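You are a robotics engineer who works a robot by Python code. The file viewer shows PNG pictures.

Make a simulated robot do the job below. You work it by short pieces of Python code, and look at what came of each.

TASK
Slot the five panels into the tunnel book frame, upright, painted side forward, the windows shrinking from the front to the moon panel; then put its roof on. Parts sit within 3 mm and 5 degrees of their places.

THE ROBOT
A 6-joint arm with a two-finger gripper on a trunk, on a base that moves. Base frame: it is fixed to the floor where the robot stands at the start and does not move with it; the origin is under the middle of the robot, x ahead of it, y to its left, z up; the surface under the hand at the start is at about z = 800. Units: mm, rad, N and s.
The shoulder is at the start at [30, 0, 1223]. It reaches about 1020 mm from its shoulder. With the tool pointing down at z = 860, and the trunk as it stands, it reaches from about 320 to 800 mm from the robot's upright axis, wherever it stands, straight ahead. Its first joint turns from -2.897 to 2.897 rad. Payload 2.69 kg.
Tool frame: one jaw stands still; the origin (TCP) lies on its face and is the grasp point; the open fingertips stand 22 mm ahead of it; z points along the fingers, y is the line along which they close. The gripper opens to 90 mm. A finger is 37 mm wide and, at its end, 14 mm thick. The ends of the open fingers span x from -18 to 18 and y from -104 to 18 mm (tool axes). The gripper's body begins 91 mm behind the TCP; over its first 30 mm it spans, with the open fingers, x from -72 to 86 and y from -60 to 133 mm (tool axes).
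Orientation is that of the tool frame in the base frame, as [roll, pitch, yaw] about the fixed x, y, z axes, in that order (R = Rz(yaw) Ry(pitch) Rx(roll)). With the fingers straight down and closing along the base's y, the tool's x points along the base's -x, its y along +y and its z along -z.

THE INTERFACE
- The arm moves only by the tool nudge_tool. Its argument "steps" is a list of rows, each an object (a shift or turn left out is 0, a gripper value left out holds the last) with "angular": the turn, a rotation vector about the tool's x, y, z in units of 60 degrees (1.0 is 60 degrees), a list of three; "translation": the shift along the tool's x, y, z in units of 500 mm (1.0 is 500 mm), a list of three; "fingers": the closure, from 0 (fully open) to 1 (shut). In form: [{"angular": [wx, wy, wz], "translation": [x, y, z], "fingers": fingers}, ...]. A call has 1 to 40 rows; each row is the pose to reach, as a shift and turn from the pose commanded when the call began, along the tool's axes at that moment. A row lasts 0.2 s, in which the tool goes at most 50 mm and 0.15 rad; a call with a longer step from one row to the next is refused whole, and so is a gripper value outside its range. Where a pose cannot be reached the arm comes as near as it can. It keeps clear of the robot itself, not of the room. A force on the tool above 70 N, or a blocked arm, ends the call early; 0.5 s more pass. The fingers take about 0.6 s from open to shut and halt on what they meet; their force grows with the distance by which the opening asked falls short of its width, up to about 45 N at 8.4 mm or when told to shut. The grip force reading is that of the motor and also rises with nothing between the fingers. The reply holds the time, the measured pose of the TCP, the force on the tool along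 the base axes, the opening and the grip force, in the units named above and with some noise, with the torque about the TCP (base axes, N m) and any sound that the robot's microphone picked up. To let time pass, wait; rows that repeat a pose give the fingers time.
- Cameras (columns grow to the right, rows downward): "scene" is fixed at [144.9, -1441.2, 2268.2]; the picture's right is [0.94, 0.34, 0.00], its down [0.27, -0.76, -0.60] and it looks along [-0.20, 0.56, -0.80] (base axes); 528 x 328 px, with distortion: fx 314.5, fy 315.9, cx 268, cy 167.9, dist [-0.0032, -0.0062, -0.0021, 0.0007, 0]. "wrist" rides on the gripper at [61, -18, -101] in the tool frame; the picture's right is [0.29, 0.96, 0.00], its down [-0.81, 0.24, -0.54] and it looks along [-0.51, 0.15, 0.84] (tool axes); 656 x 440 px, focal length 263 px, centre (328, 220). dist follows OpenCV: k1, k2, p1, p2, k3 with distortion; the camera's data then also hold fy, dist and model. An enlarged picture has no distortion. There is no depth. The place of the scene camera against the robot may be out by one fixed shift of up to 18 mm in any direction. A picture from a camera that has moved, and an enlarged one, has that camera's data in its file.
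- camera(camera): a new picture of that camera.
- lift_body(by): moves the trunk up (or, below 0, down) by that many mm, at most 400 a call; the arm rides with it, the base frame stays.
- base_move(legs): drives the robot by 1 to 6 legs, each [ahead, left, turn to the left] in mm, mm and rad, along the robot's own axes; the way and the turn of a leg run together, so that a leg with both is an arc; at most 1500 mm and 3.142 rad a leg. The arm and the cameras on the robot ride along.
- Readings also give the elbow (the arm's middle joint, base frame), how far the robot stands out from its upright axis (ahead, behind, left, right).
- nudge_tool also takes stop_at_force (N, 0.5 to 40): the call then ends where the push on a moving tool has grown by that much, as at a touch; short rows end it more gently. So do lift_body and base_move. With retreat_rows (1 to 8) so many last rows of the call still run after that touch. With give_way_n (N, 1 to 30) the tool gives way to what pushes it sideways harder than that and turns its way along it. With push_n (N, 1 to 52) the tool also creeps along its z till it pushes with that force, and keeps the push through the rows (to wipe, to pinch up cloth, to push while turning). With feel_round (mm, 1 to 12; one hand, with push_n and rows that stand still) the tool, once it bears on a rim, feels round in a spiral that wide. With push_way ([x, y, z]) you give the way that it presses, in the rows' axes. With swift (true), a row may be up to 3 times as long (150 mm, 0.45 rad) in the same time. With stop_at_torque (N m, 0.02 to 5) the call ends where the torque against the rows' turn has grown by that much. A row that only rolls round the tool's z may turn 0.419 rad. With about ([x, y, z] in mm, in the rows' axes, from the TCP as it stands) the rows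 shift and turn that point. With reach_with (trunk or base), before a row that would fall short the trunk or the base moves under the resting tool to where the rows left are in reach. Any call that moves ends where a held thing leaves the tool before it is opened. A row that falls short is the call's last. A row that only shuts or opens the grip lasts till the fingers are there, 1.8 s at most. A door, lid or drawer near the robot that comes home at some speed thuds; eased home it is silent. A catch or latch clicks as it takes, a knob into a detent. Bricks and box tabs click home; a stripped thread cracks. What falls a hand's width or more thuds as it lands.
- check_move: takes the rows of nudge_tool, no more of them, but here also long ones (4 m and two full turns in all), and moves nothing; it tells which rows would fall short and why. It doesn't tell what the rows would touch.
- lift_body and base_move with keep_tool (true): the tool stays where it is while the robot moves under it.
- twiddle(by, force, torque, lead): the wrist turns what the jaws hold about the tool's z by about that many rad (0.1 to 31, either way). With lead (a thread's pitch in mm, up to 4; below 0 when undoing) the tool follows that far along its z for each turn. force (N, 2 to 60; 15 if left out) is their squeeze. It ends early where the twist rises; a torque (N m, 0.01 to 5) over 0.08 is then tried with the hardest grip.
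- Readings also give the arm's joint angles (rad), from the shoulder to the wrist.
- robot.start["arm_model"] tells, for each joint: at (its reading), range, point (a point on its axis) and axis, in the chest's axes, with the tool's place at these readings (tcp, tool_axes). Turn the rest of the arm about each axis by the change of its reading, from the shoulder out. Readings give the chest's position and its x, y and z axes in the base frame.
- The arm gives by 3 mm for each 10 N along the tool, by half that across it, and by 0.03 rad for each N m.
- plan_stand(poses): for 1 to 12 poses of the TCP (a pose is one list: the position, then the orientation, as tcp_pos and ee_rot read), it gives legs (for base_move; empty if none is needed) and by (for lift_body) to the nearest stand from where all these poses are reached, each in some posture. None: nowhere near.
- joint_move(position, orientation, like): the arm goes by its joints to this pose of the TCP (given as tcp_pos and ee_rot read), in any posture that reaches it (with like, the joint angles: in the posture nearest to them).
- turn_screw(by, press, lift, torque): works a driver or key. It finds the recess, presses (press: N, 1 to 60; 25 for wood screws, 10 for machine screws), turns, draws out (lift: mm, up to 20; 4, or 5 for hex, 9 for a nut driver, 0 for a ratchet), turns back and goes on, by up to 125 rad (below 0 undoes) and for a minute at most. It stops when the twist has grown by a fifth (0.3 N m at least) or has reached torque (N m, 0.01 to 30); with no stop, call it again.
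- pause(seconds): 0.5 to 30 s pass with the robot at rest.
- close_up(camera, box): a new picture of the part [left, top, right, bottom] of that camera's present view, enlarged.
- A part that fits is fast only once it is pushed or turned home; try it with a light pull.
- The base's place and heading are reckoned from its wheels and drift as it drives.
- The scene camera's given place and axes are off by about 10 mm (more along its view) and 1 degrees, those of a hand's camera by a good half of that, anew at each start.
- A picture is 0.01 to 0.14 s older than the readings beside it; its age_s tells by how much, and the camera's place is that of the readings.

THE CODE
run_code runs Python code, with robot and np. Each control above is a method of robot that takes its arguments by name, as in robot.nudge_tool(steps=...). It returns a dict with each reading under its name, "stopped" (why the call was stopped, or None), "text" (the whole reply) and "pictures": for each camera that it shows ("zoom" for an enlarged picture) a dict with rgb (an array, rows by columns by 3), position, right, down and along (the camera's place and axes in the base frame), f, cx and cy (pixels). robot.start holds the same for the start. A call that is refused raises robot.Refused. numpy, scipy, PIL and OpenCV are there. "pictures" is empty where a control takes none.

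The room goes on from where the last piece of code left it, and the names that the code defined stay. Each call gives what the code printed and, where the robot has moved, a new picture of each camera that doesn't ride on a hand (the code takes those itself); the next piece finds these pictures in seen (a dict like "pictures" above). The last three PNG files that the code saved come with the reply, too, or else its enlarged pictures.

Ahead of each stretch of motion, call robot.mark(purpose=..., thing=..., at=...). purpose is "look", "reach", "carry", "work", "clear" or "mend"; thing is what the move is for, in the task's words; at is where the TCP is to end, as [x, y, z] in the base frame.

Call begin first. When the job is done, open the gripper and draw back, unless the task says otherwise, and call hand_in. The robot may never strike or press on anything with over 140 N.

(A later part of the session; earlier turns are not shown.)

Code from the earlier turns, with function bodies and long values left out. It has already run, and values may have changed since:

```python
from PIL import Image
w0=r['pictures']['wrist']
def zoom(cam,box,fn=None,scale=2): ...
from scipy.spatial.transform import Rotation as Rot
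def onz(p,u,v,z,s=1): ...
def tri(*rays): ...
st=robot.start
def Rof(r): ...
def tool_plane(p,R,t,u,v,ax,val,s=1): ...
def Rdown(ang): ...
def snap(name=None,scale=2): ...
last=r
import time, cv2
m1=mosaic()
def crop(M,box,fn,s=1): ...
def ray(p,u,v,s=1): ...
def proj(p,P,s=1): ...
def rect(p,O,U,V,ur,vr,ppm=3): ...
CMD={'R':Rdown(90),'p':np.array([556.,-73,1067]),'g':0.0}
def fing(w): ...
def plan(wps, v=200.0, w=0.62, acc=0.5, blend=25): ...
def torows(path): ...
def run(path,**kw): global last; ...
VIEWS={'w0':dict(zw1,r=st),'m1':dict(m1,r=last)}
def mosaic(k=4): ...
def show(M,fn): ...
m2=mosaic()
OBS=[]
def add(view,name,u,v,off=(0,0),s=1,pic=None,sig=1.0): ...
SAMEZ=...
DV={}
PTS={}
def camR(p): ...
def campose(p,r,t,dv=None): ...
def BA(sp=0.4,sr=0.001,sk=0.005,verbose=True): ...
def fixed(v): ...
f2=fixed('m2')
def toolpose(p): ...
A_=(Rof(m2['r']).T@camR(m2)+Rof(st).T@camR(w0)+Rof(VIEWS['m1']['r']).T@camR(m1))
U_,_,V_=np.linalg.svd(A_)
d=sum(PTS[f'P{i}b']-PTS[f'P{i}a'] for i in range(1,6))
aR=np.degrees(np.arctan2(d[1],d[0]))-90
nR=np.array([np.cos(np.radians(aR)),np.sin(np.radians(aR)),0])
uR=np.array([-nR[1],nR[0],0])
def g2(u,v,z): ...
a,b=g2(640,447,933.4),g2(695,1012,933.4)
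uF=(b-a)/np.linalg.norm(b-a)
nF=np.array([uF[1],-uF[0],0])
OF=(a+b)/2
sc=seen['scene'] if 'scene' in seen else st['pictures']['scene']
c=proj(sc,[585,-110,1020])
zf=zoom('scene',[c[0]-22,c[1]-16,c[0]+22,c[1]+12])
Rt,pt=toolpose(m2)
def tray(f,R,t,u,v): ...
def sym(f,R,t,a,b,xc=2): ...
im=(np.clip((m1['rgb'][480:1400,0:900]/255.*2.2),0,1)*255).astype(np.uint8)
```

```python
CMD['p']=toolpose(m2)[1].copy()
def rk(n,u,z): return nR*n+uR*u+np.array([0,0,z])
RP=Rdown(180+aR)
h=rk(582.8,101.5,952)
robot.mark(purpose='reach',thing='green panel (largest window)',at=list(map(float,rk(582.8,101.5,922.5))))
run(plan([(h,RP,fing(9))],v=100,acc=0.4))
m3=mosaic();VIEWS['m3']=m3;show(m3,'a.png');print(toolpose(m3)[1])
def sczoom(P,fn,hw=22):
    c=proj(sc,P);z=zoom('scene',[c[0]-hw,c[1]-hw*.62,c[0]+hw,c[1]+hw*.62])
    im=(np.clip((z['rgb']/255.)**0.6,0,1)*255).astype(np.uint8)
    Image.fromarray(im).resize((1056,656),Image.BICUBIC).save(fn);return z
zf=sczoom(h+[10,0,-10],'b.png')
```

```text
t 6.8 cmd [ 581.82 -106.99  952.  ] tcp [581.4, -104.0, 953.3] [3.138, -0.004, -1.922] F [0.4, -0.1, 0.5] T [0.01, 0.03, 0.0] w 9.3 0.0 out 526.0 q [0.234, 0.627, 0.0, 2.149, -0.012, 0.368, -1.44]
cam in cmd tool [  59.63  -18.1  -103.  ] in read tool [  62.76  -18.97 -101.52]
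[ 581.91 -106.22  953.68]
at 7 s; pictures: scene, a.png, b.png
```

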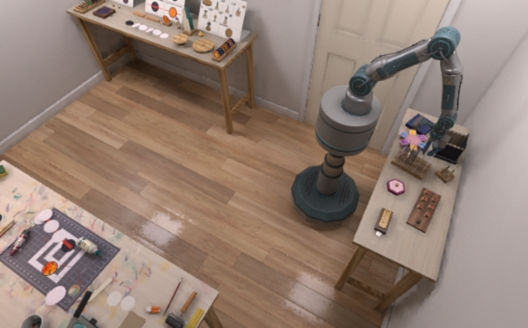

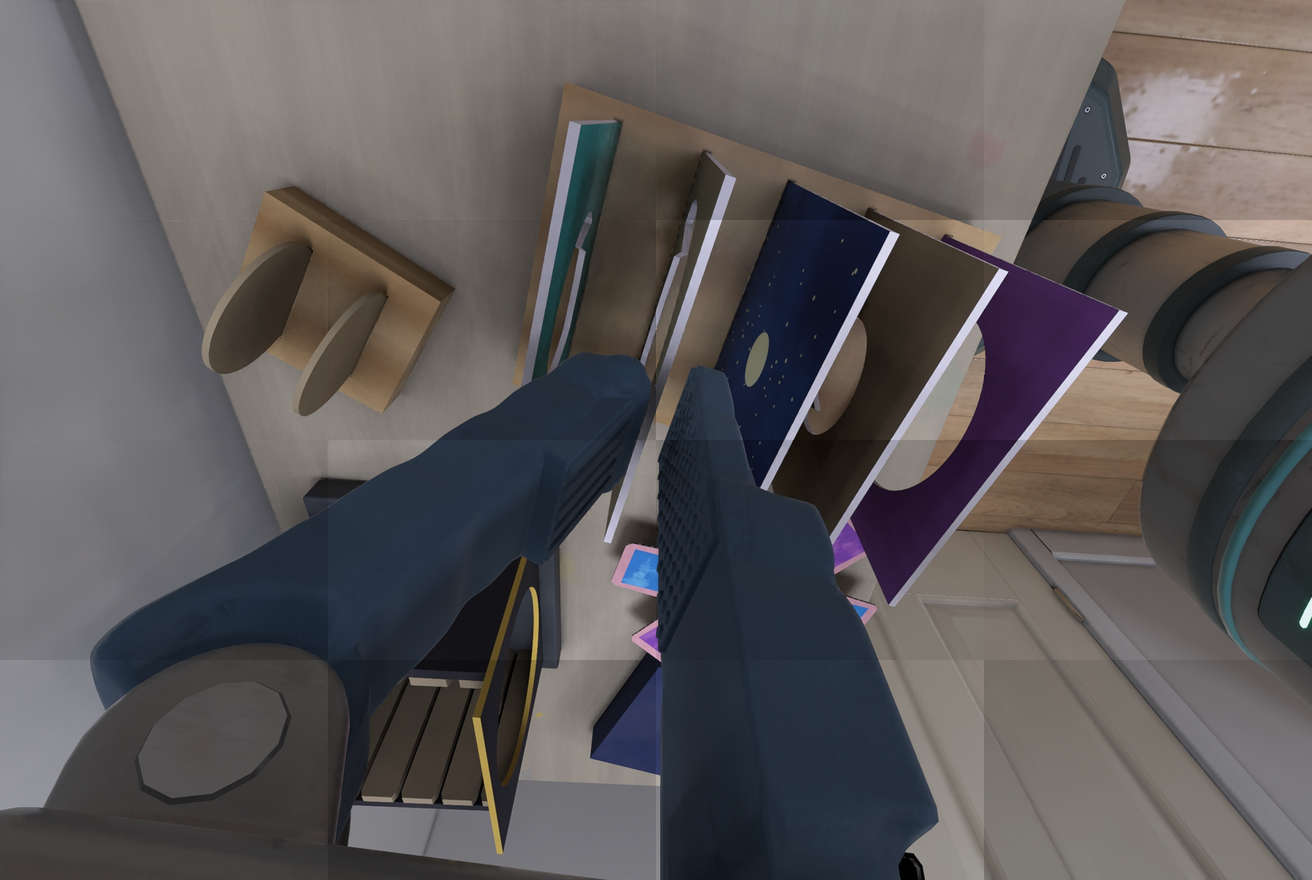

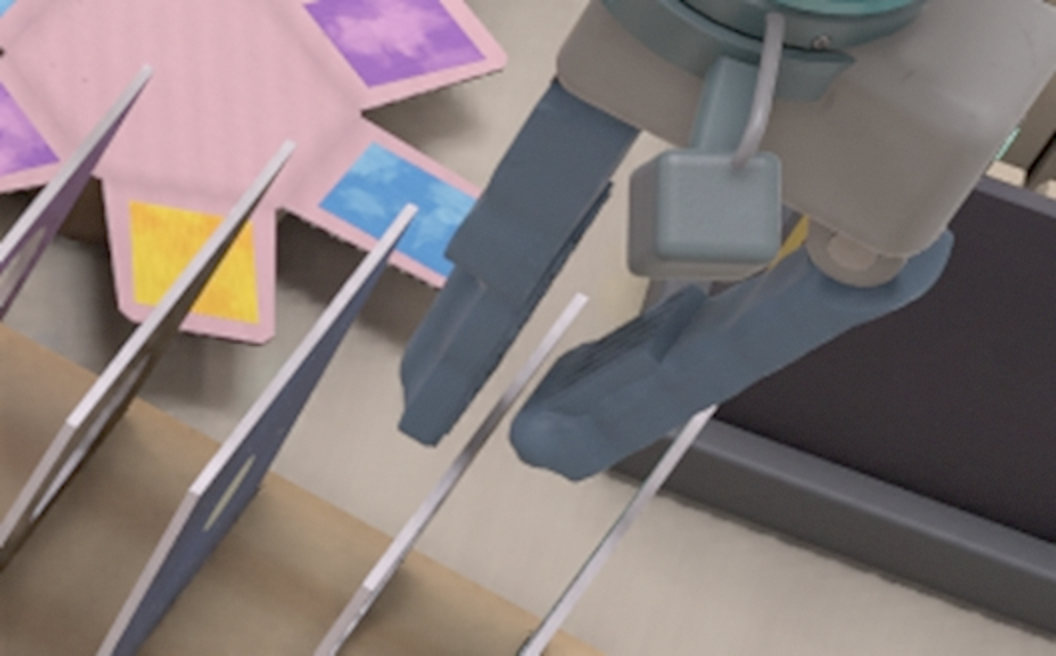

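```python
def montage(v,items,fn,hw=20,s=6,cols=5,gain=1.0):
    f=fixed(v) if not isinstance(v,dict) else v;tiles=[];cen={}
    for n,P in items.items():
        c=np.round(proj(f,P) if len(P)==3 else P).astype(int)
        if not(hw<c[0]<f['rgb'].shape[1]-hw and hw<c[1]<f['rgb'].shape[0]-hw): continue
        t=f['rgb'][c[1]-hw:c[1]+hw,c[0]-hw:c[0]+hw];t=(np.clip((t/255.)**0.7*gain,0,1)*255).astype(np.uint8)
        t=cv2.resize(t,None,fx=s,fy=s,interpolation=cv2.INTER_CUBIC)
        q=((proj(f,P) if len(P)==3 else np.array(P))-c+hw+0.5)*s-0.5
        cv2.circle(t,(int(round(q[0])),int(round(q[1]))),2,(255,0,0),-1);cv2.putText(t,n,(3,14),0,0.5,(0,255,0),1)
        k=len(tiles);cen[n]=(c[0]-hw-(k%cols)*2*hw,c[1]-hw-(k//cols)*2*hw);tiles.append(t)
    while len(tiles)%cols: tiles.append(np.zeros_like(tiles[0]))
    Image.fromarray(np.vstack([np.hstack(tiles[i:i+cols]) for i in range(0,len(tiles),cols)])).save(fn);return cen
cen=montage('m3',{n:PTS[n] for n in 'P5a P4a P4b P3a P2a P1a P1b rk5a rk1a sr1 sr3 Ftb rfA dot blue1'.split()},'a.png')
```

```text
at 7 s; pictures: a.png
```

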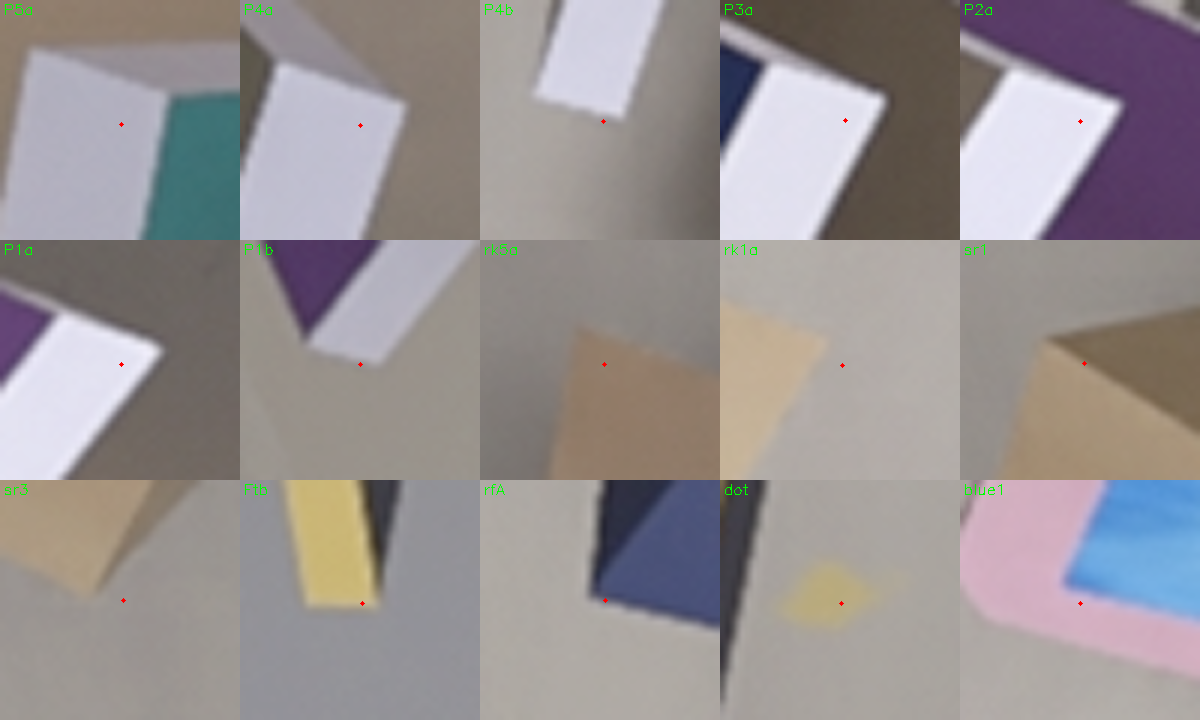

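```python
def addm(v,cen,d,s=6,sig=0.6):
    global OBS
    for n,uv in d.items():
        OBS[:]=[o for o in OBS if not(o[0]==v and o[1]==n)]
        add(v,n,*uv,off=cen[n],s=s,sig=sig)
addm('m3',cen,dict(P5a=(99,72),P4a=(342,82),P4b=(579,108),P3a=(828,79),P2a=(1067,85),P1a=(112,331),P1b=(343,355),rk5a=(577,324),rk1a=(829,340),sr1=(1042,339),sr3=(93,600),Ftb=(342,606),rfA=(589,598),dot=(828,598),blue1=(1061,586)))
BA(verbose=False)
cen2=montage('m2',{o[1]:PTS[o[1]] for o in OBS if o[0]=='m2'},'a.png')
cen1=montage('m1',{o[1]:PTS[o[1]] for o in OBS if o[0]=='m1'},'b.png')
```

```text
rot deg [ 0.21 -0.35 -0.  ] [0.08 0.24 0.37] t [-4.29 -6.88 -4.23] [0.99 3.24 4.99] k 0.9979 0.003 rms 0.455577524298599
m1 [-0.14  0.04  0.08] [-0.28 -0.38  0.35]
m2 [ 0.13 -0.37  0.02] [-0.29 -0.59 -0.57]
m3 [-0.09  0.36 -0.08] [0.18 1.07 0.39]
w0 [ 0.88 -0.33 -0.22] [-0.78  1.44 -2.  ]
at 7 s; pictures: a.png, b.png
```

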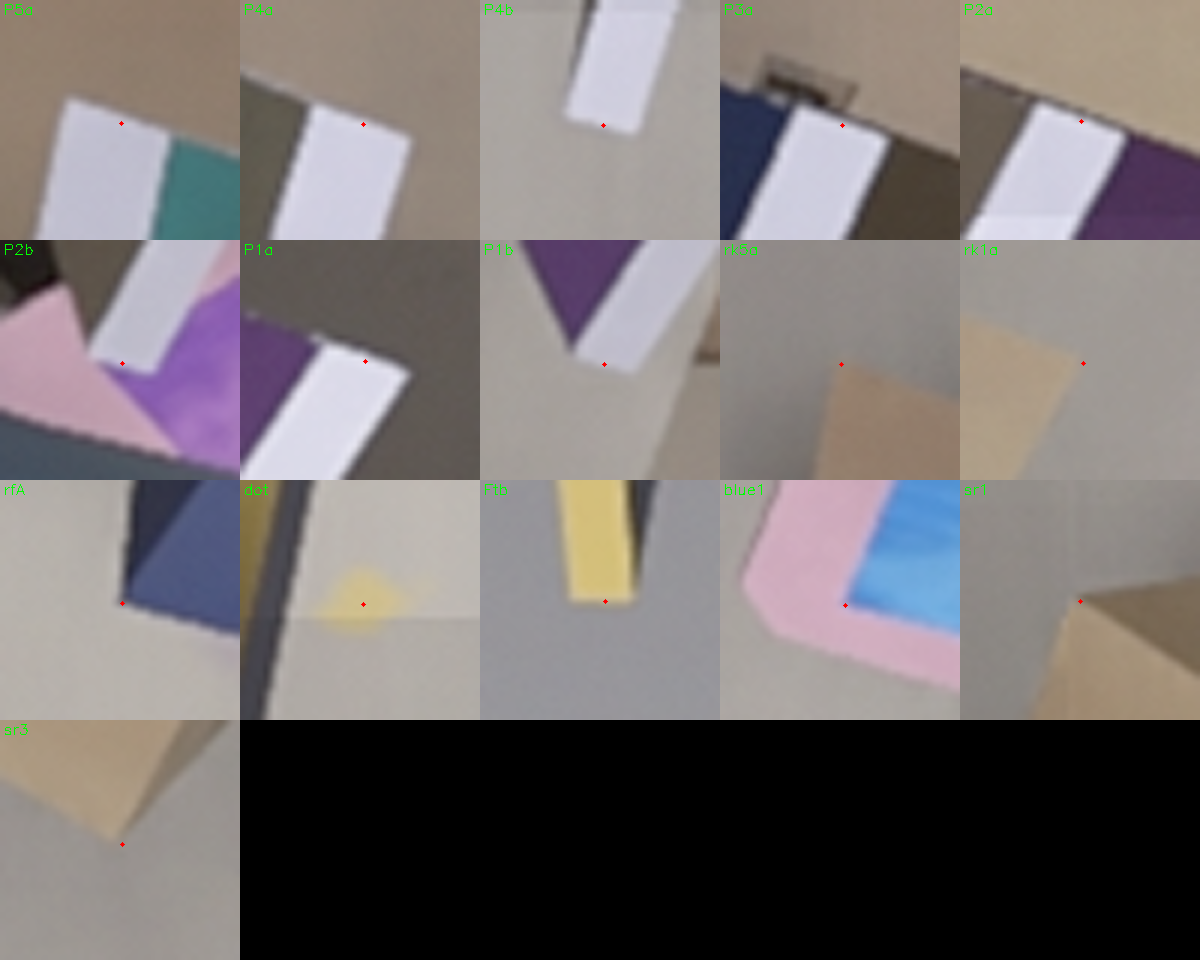

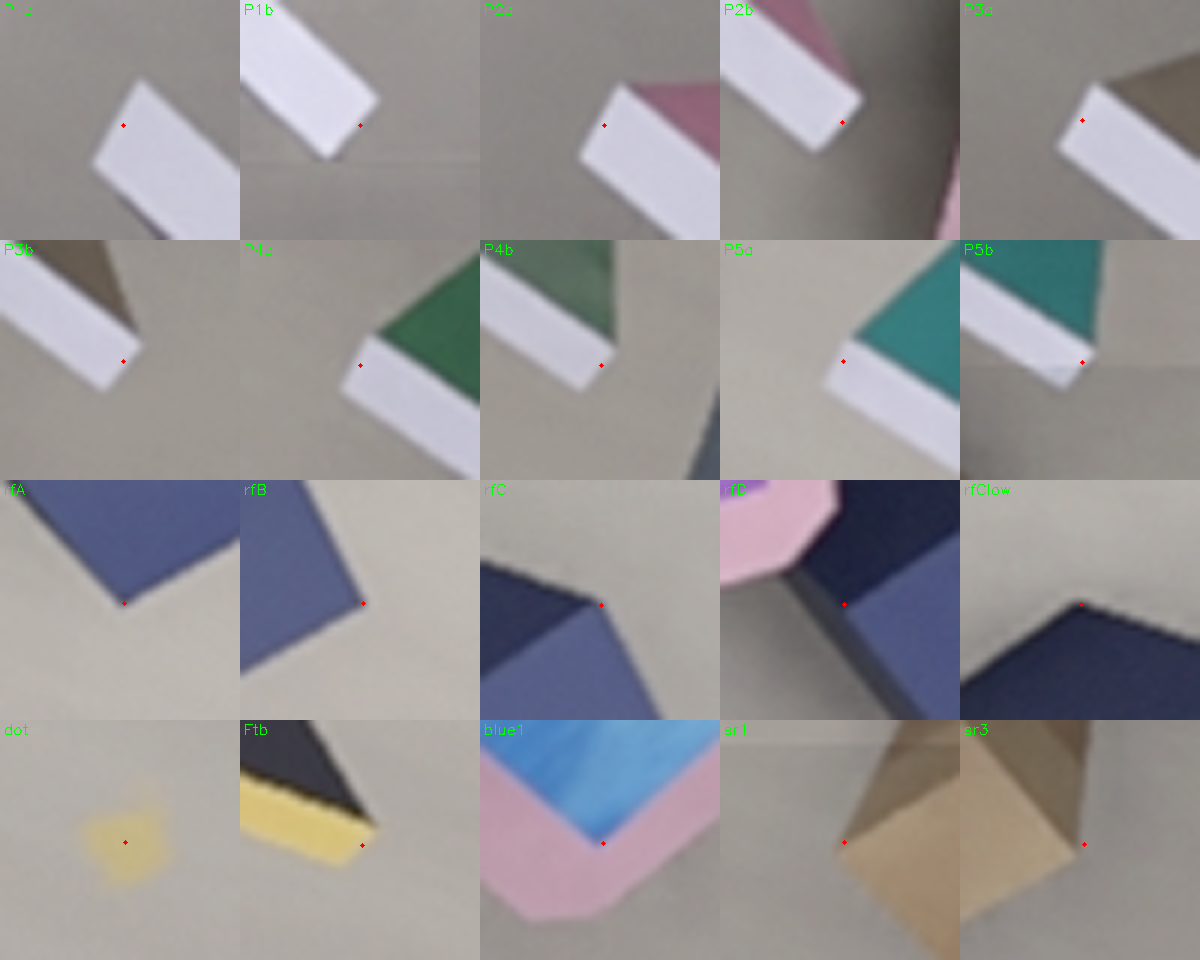

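```python
addm('m2',cen2,dict(P5a=(120,116),P4a=(362,121),P4b=(602,126),P3a=(843,121),P2a=(1081,118),P2b=(121,366),P1a=(368,357),P1b=(604,364),rk5a=(841,362),rk1a=(1084,364),rfA=(120,603),dot=(362,602),Ftb=(603,603),blue1=(844,604),sr1=(1076,598),sr3=(119,843)))
addm('m1',cen1,dict(P1a=(116,121),P1b=(355,129),P2a=(600,121),P2b=(840,126),P3a=(1076,115),P3b=(124,369),P4a=(355,362),P4b=(600,372),P5a=(837,362),P5b=(1081,371),rfA=(123,606),rfB=(365,604),rfC=(599,603),rfD=(845,609),rfClow=(1078,601),dot=(125,845),Ftb=(360,847),blue1=(599,848),sr1=(835,850),sr3=(1078,857)))
BA(sp=0.6,sr=0.0015,sk=0.002)
def truetool(v):
    p=VIEWS[v];R,t=toolpose(p);dv=DV[v];Q=Rot.from_rotvec(dv[3:]).as_matrix()
    return Q@R,p['position']+dv[:3]+Q@(t-p['position'])
R3,t3=truetool('m3');print('tool',t3,t3@nR,t3@uR,np.degrees(Rot.from_matrix(RP.T@R3).as_rotvec()))
for n in ('P4a','P4b','P5a','P3a'): print(n,R3.T@(PTS[n]-t3))
f3=fixed('m3')
for uv in [(265,72),(131,440),(357,755),(135,1200)]:
    print(tool_plane(f3,R3,t3,uv[0]/2+1250,uv[1]/2+700,1,0))
```

```text
rot deg [ 0.34 -0.38 -0.07] [0.08 0.27 0.42] t [-4.   -6.91 -4.  ] [1.16 3.28 4.95] k 0.9999 0.0016 rms 0.29881139910944204
m1 [-0.14  0.05 -0.1 ] [-0.07 -0.36  0.23]
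m2 [ 0.13 -0.26  0.1 ] [-0.56 -0.69 -0.4 ]
m3 [-0.03  0.24 -0.01] [0.2  0.88 0.36]
w0 [ 0.34 -0.32  0.18] [-1.22  0.5  -2.29]
Ftb [685.56 152.78 933.4 ]
P1a [ 465.4  -126.9   923.38]
P1b [505.31 -19.06 923.42]
P2a [ 498.89 -139.33  923.38]
P2b [538.76 -31.43 923.42]
P3a [ 526.99 -149.76  923.39]
P3b [566.95 -41.82 923.37]
P4a [ 565.79 -164.09  923.38]
P4b [605.65 -56.24 923.38]
P5a [ 599.17 -176.41  923.38]
P5b [639.12 -68.59 923.38]
blue1 [619.23  69.97 822.91]
dot [708.95 253.09 797.14]
rfA [664.79 274.21 823.45]
rfB [549.94 337.04 823.46]
rfC [485.31 218.52 823.46]
rfClow [485.3  218.51 797.14]
rfD [600.05 155.54 823.44]
rk1a [ 439.47 -123.98  821.64]
rk5a [ 614.62 -188.97  821.66]
sr1 [ 743.7  -159.7   818.28]
sr3 [730.68 -54.66 818.3 ]
tool [ 581.76 -105.96  953.68] 582.3900654924087 102.44754987794566 [-0.16  0.34 -0.11]
P4a [59.88 -5.15 30.64]
P4b [-55.09  -5.34  29.96]
P5a [ 59.93 -40.74  30.55]
P3a [59.84 36.2  30.74]
[15.95  0.   23.48]
[-13.87   0.    23.38]
[ 16.7    0.   -40.68]
[-12.6    0.   -39.82]
at 7 s; pictures: none, as the robot has not moved
```

```python
tgt=CMD['p']+(rk(583.3,101.3,922.4)-t3)
run(plan([(tgt,RP,fing(9))],v=50,acc=0.3),stop_at_force=5)
if not last['stopped']:
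    run([(tgt,RP,1.0)])
m4=mosaic();VIEWS['m4']=m4;show(m4,'a.png');t=toolpose(m4)[1];print(t,t@nR,t@uR)
zf=sczoom(tgt+[10,0,-10],'b.png')
```

```text
t 8.6 cmd [ 582.27 -108.39  920.72] tcp [581.1, -107.3, 921.9] [3.138, -0.006, -1.92] F [0.1, -0.8, -0.1] T [0.0, -0.03, 0.01] w 9.3 0.1 out 526.0 q [0.239, 0.702, 0.0, 2.136, -0.016, 0.304, -1.443]
t 9.4 cmd [ 582.27 -108.39  920.72] tcp [581.2, -107.2, 921.7] [-3.14, 0.0, -1.921] F [0.5, -0.7, 1.0] T [-0.03, 0.0, -0.03] w 2.5 41.5 out 525.0 q [0.241, 0.702, 0.0, 2.142, 0.0, 0.293, -1.461]
cam in cmd tool [  60.27  -17.84 -102.58] in read tool [  61.09  -19.17 -101.57]
[ 582.49 -107.87  922.16] 583.7351651024718 100.91074722373907
at 9 s; pictures: scene, a.png, b.png
```

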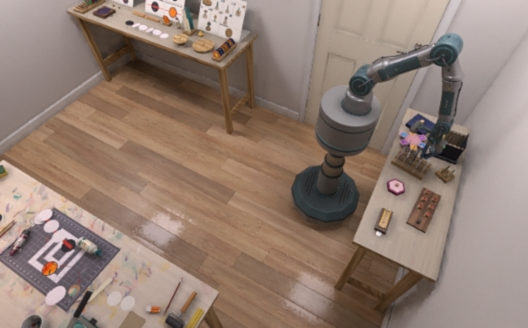

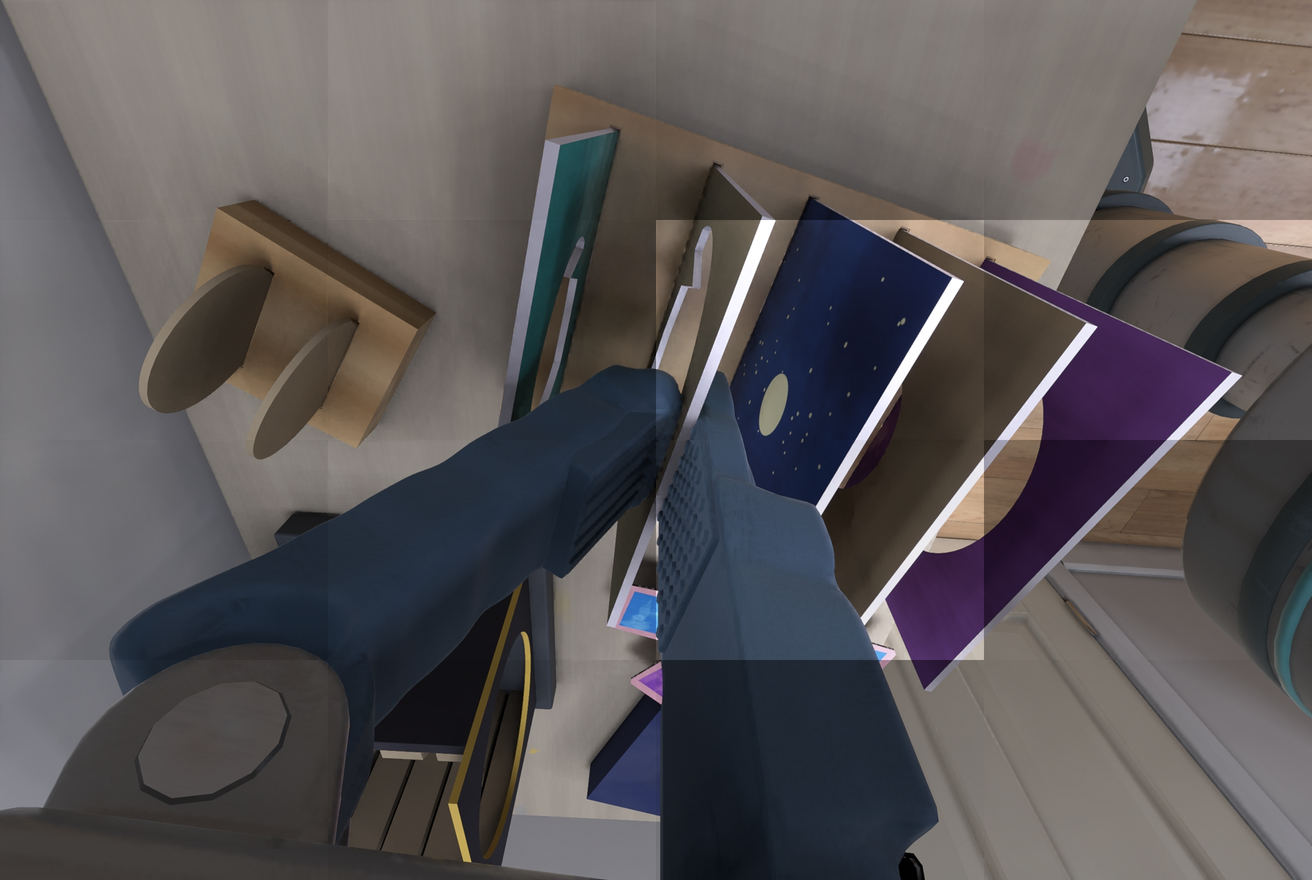

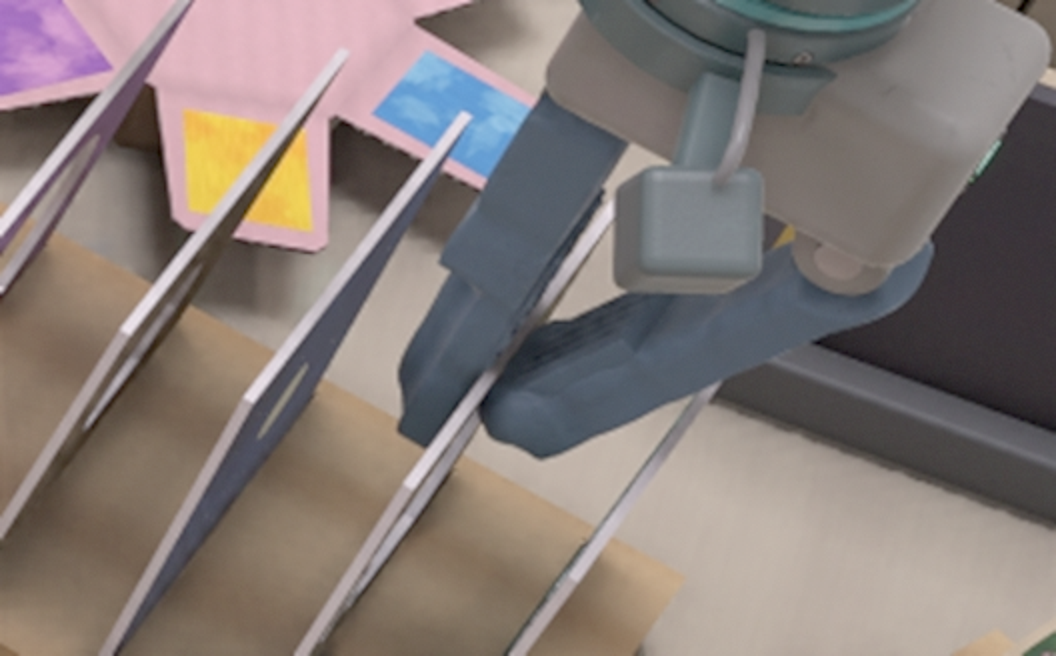

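```python
f2=fixed('m2')
a,b=g2(640,447,933.4),PTS['Ftb'];aF=np.degrees(np.arctan2(*(b-a)[1::-1]))-90;print(a,b,aF)
nF=np.array([np.cos(np.radians(aF)),np.sin(np.radians(aF)),0]);uF=np.array([-nF[1],nF[0],0]);OF=(a+b)/2;OF[2]=0
def fr(n,u,z): return OF+n*nF+u*uF+np.array([0,0,z])
RF=Rdown(180+aF)
p=CMD['p'].copy();h=fr(15.7,1.3,1066)
path=plan([(p+[0,0,25],RP,1.0,70),(p+[0,0,150],RP,1.0),(h,RF,1.0)],v=190)
print(len(path),robot.check_move(steps=torows(path))['text'])
robot.mark(purpose='carry',thing='green panel (largest window)',at=list(map(float,fr(15.7,1.3,948))))
run(path)
m5=mosaic();VIEWS['m5']=m5;show(m5,'a.png');t=toolpose(m5)[1];print(t,(t-OF)@nF,(t-OF)@uF)
zf=sczoom(h+[30,0,-90],'b.png',36)
```

```text
[667.23  26.23 933.4 ] [685.56 152.78 933.4 ] -8.243895610656764
14 every row is in reach
t 13.3 cmd [ 692.12   88.54 1066.  ] tcp [693.3, 90.8, 1065.4] [3.14, 0.003, -1.718] F [-0.9, -0.4, -0.4] T [0.02, 0.03, 0.0] w 2.5 40.9 out 635.0 q [-0.164, 0.572, 0.0, 1.782, 0.005, 0.785, -1.262]
cam in cmd tool [  60.81  -19.2  -100.7 ] in read tool [  62.86  -18.4  -101.52]
[ 693.47   88.79 1065.84] 16.99841501247291 1.7458930791908724
at 13 s; pictures: scene, a.png, b.png
```

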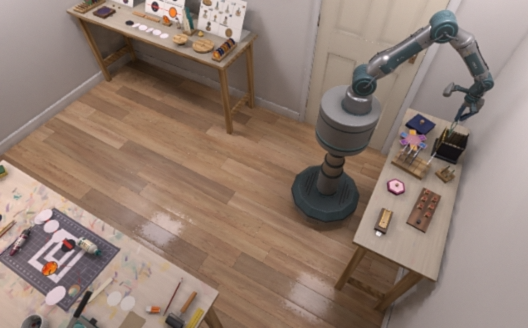

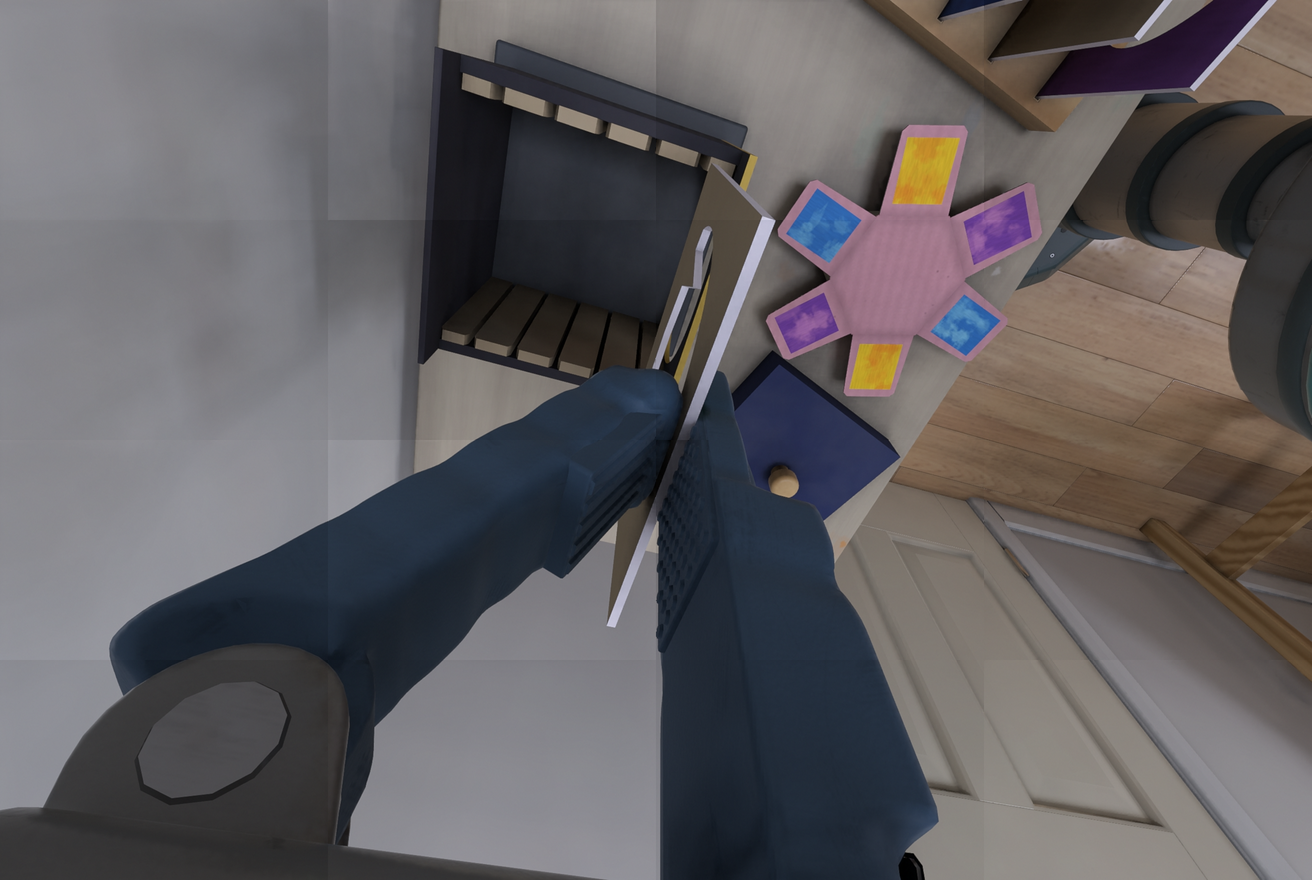

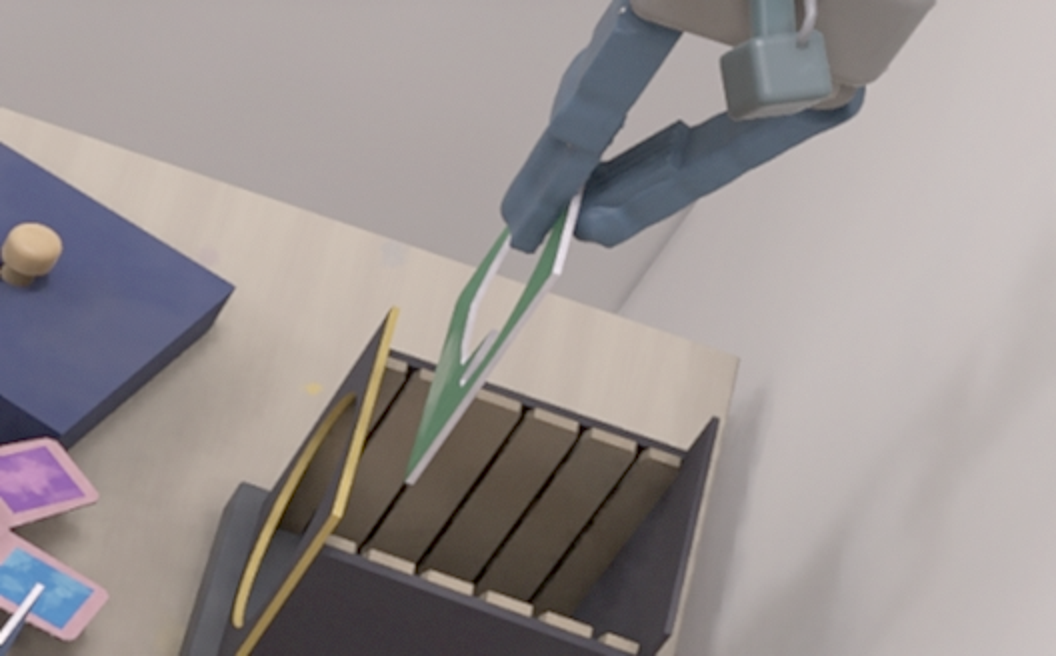

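```python
def cropg(M,box,fn,s=1,g=0.6):
    a=M['rgb'][box[1]:box[3],box[0]:box[2]];a=(np.clip((a/255.)**g,0,1)*255).astype(np.uint8)
    Image.fromarray(cv2.resize(a,None,fx=s,fy=s,interpolation=cv2.INTER_CUBIC)).save(fn)
cropg(m5,(820,60,1580,800),'a.png',1.7)
PTS['Fta']=fr(0,-63.9,933.4)
extra={'Bta':fr(122,-63.9,933.4),'Btb':fr(122,63.9,933.4)}
cen=montage('m5',{**{n:PTS[n] for n in 'Fta P1b P2b rfC rfD blue1'.split()},**extra},'b.png')
cropg(m5,(1380,280,1580,480),'c.png',5)
```

```text
at 13 s; pictures: a.png, b.png, c.png
```

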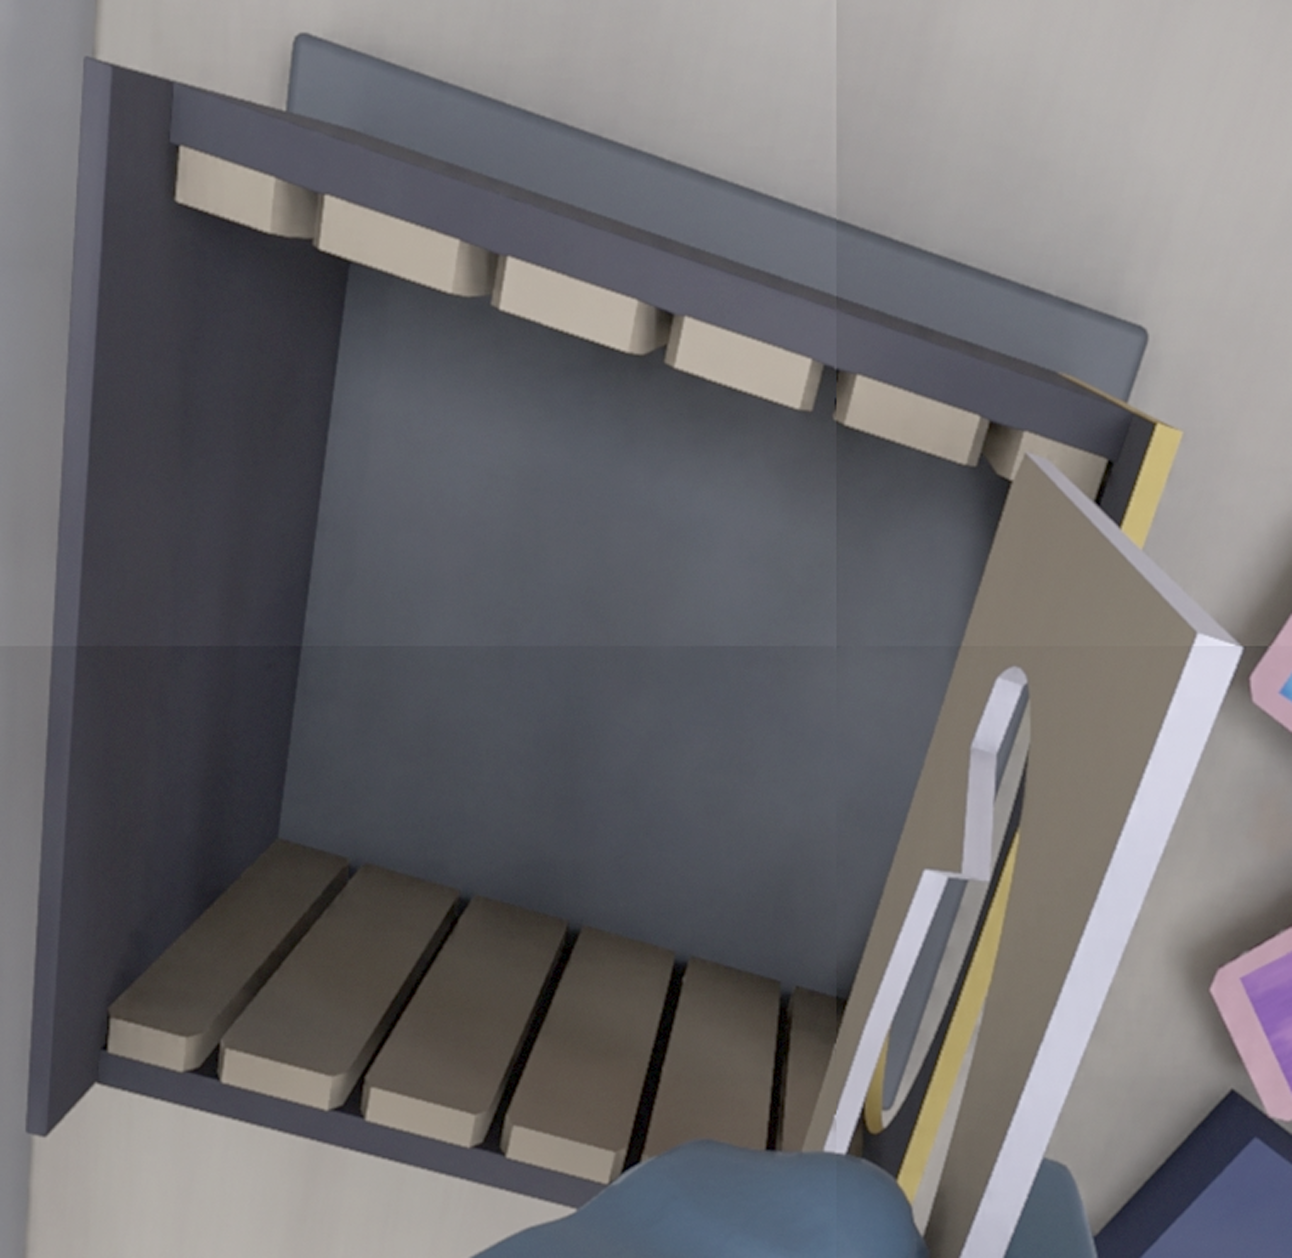

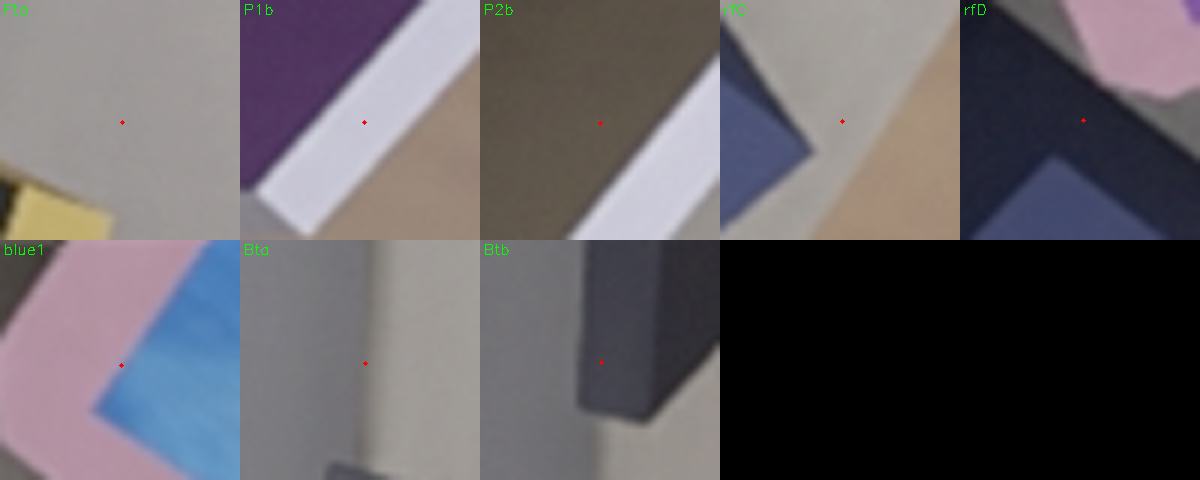

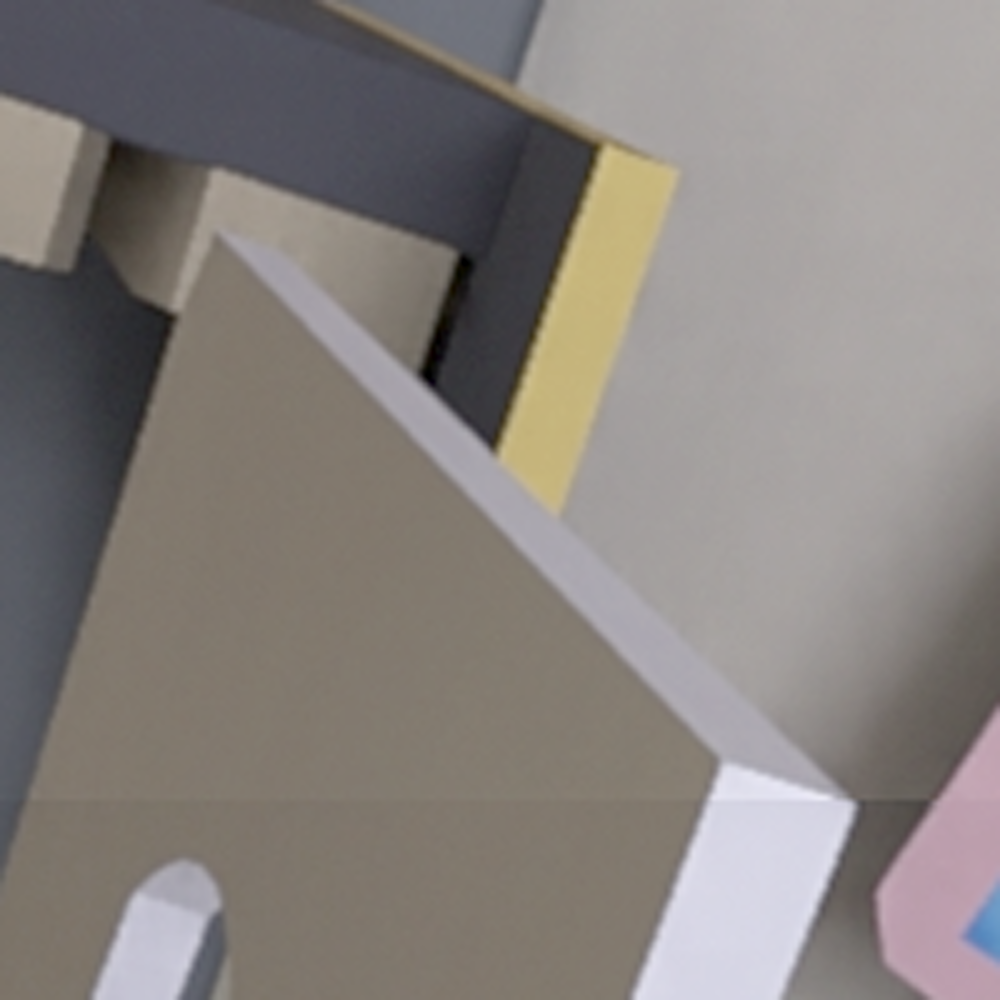

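```python
addm('m5',cen,dict(Fta=(69,200),P1b=(282,214),rfC=(815,152),rfD=(1054,154),blue1=(91,412)))
add('m2','Fta',640,447,(700,1000),2)
for n,uv in dict(s4bf=(366,1117),s3br=(469,1144),s3bf=(508,1155),s2br=(608,1182),s4br=(327,1107),s1af=(1023,430),s1ar=(980,416),s2af=(851,373)).items(): add('m5',n,*uv,(820,60),1.7)
for n,uv in dict(s4br=(170,835),s4bf=(207,837),s3br=(314,841),s3bf=(349,843),s2br=(454,849),s1af=(567,346),s1ar=(526,343),s2af=(398,337)).items(): add('m2',n,*uv,(700,1000),2)
SAMEZ+= [['Fta','Ftb','Bta','Btb'],[f's{k}{s}{e}' for k in range(1,6) for s in 'ab' for e in 'fr']]
BA(sp=0.6,sr=0.0015,sk=0.002,verbose=False)
N='Fta s1af s1ar s2af s2br s3bf s3br s4bf s4br'.split()
cen5=montage('m5',{n:PTS[n] for n in N+['P2b']},'a.png')
cen2=montage('m2',{n:PTS[n] for n in N},'b.png')
cen3=montage('m3',{n:PTS[n] for n in N},'c.png')
```

```text
rot deg [ 0.38 -0.39 -0.07] [0.07 0.13 0.18] t [-3.72 -7.92 -4.6 ] [0.78 3.36 5.15] k 1.0004 0.0013 rms 0.3434375487200208
m1 [-0.09  0.04  0.3 ] [-0.57 -0.85  0.06]
m2 [ 0.29 -0.01 -0.04] [-0.65 -0.22 -0.35]
m3 [ 0.07  0.38 -0.63] [0.26 1.24 0.4 ]
m5 [-0.19 -0.37  0.24] [-0.25 -0.15  0.11]
w0 [-0.68 -0.35  0.6 ] [-1.51  0.14 -2.58]
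at 13 s; pictures: a.png, b.png, c.png
```

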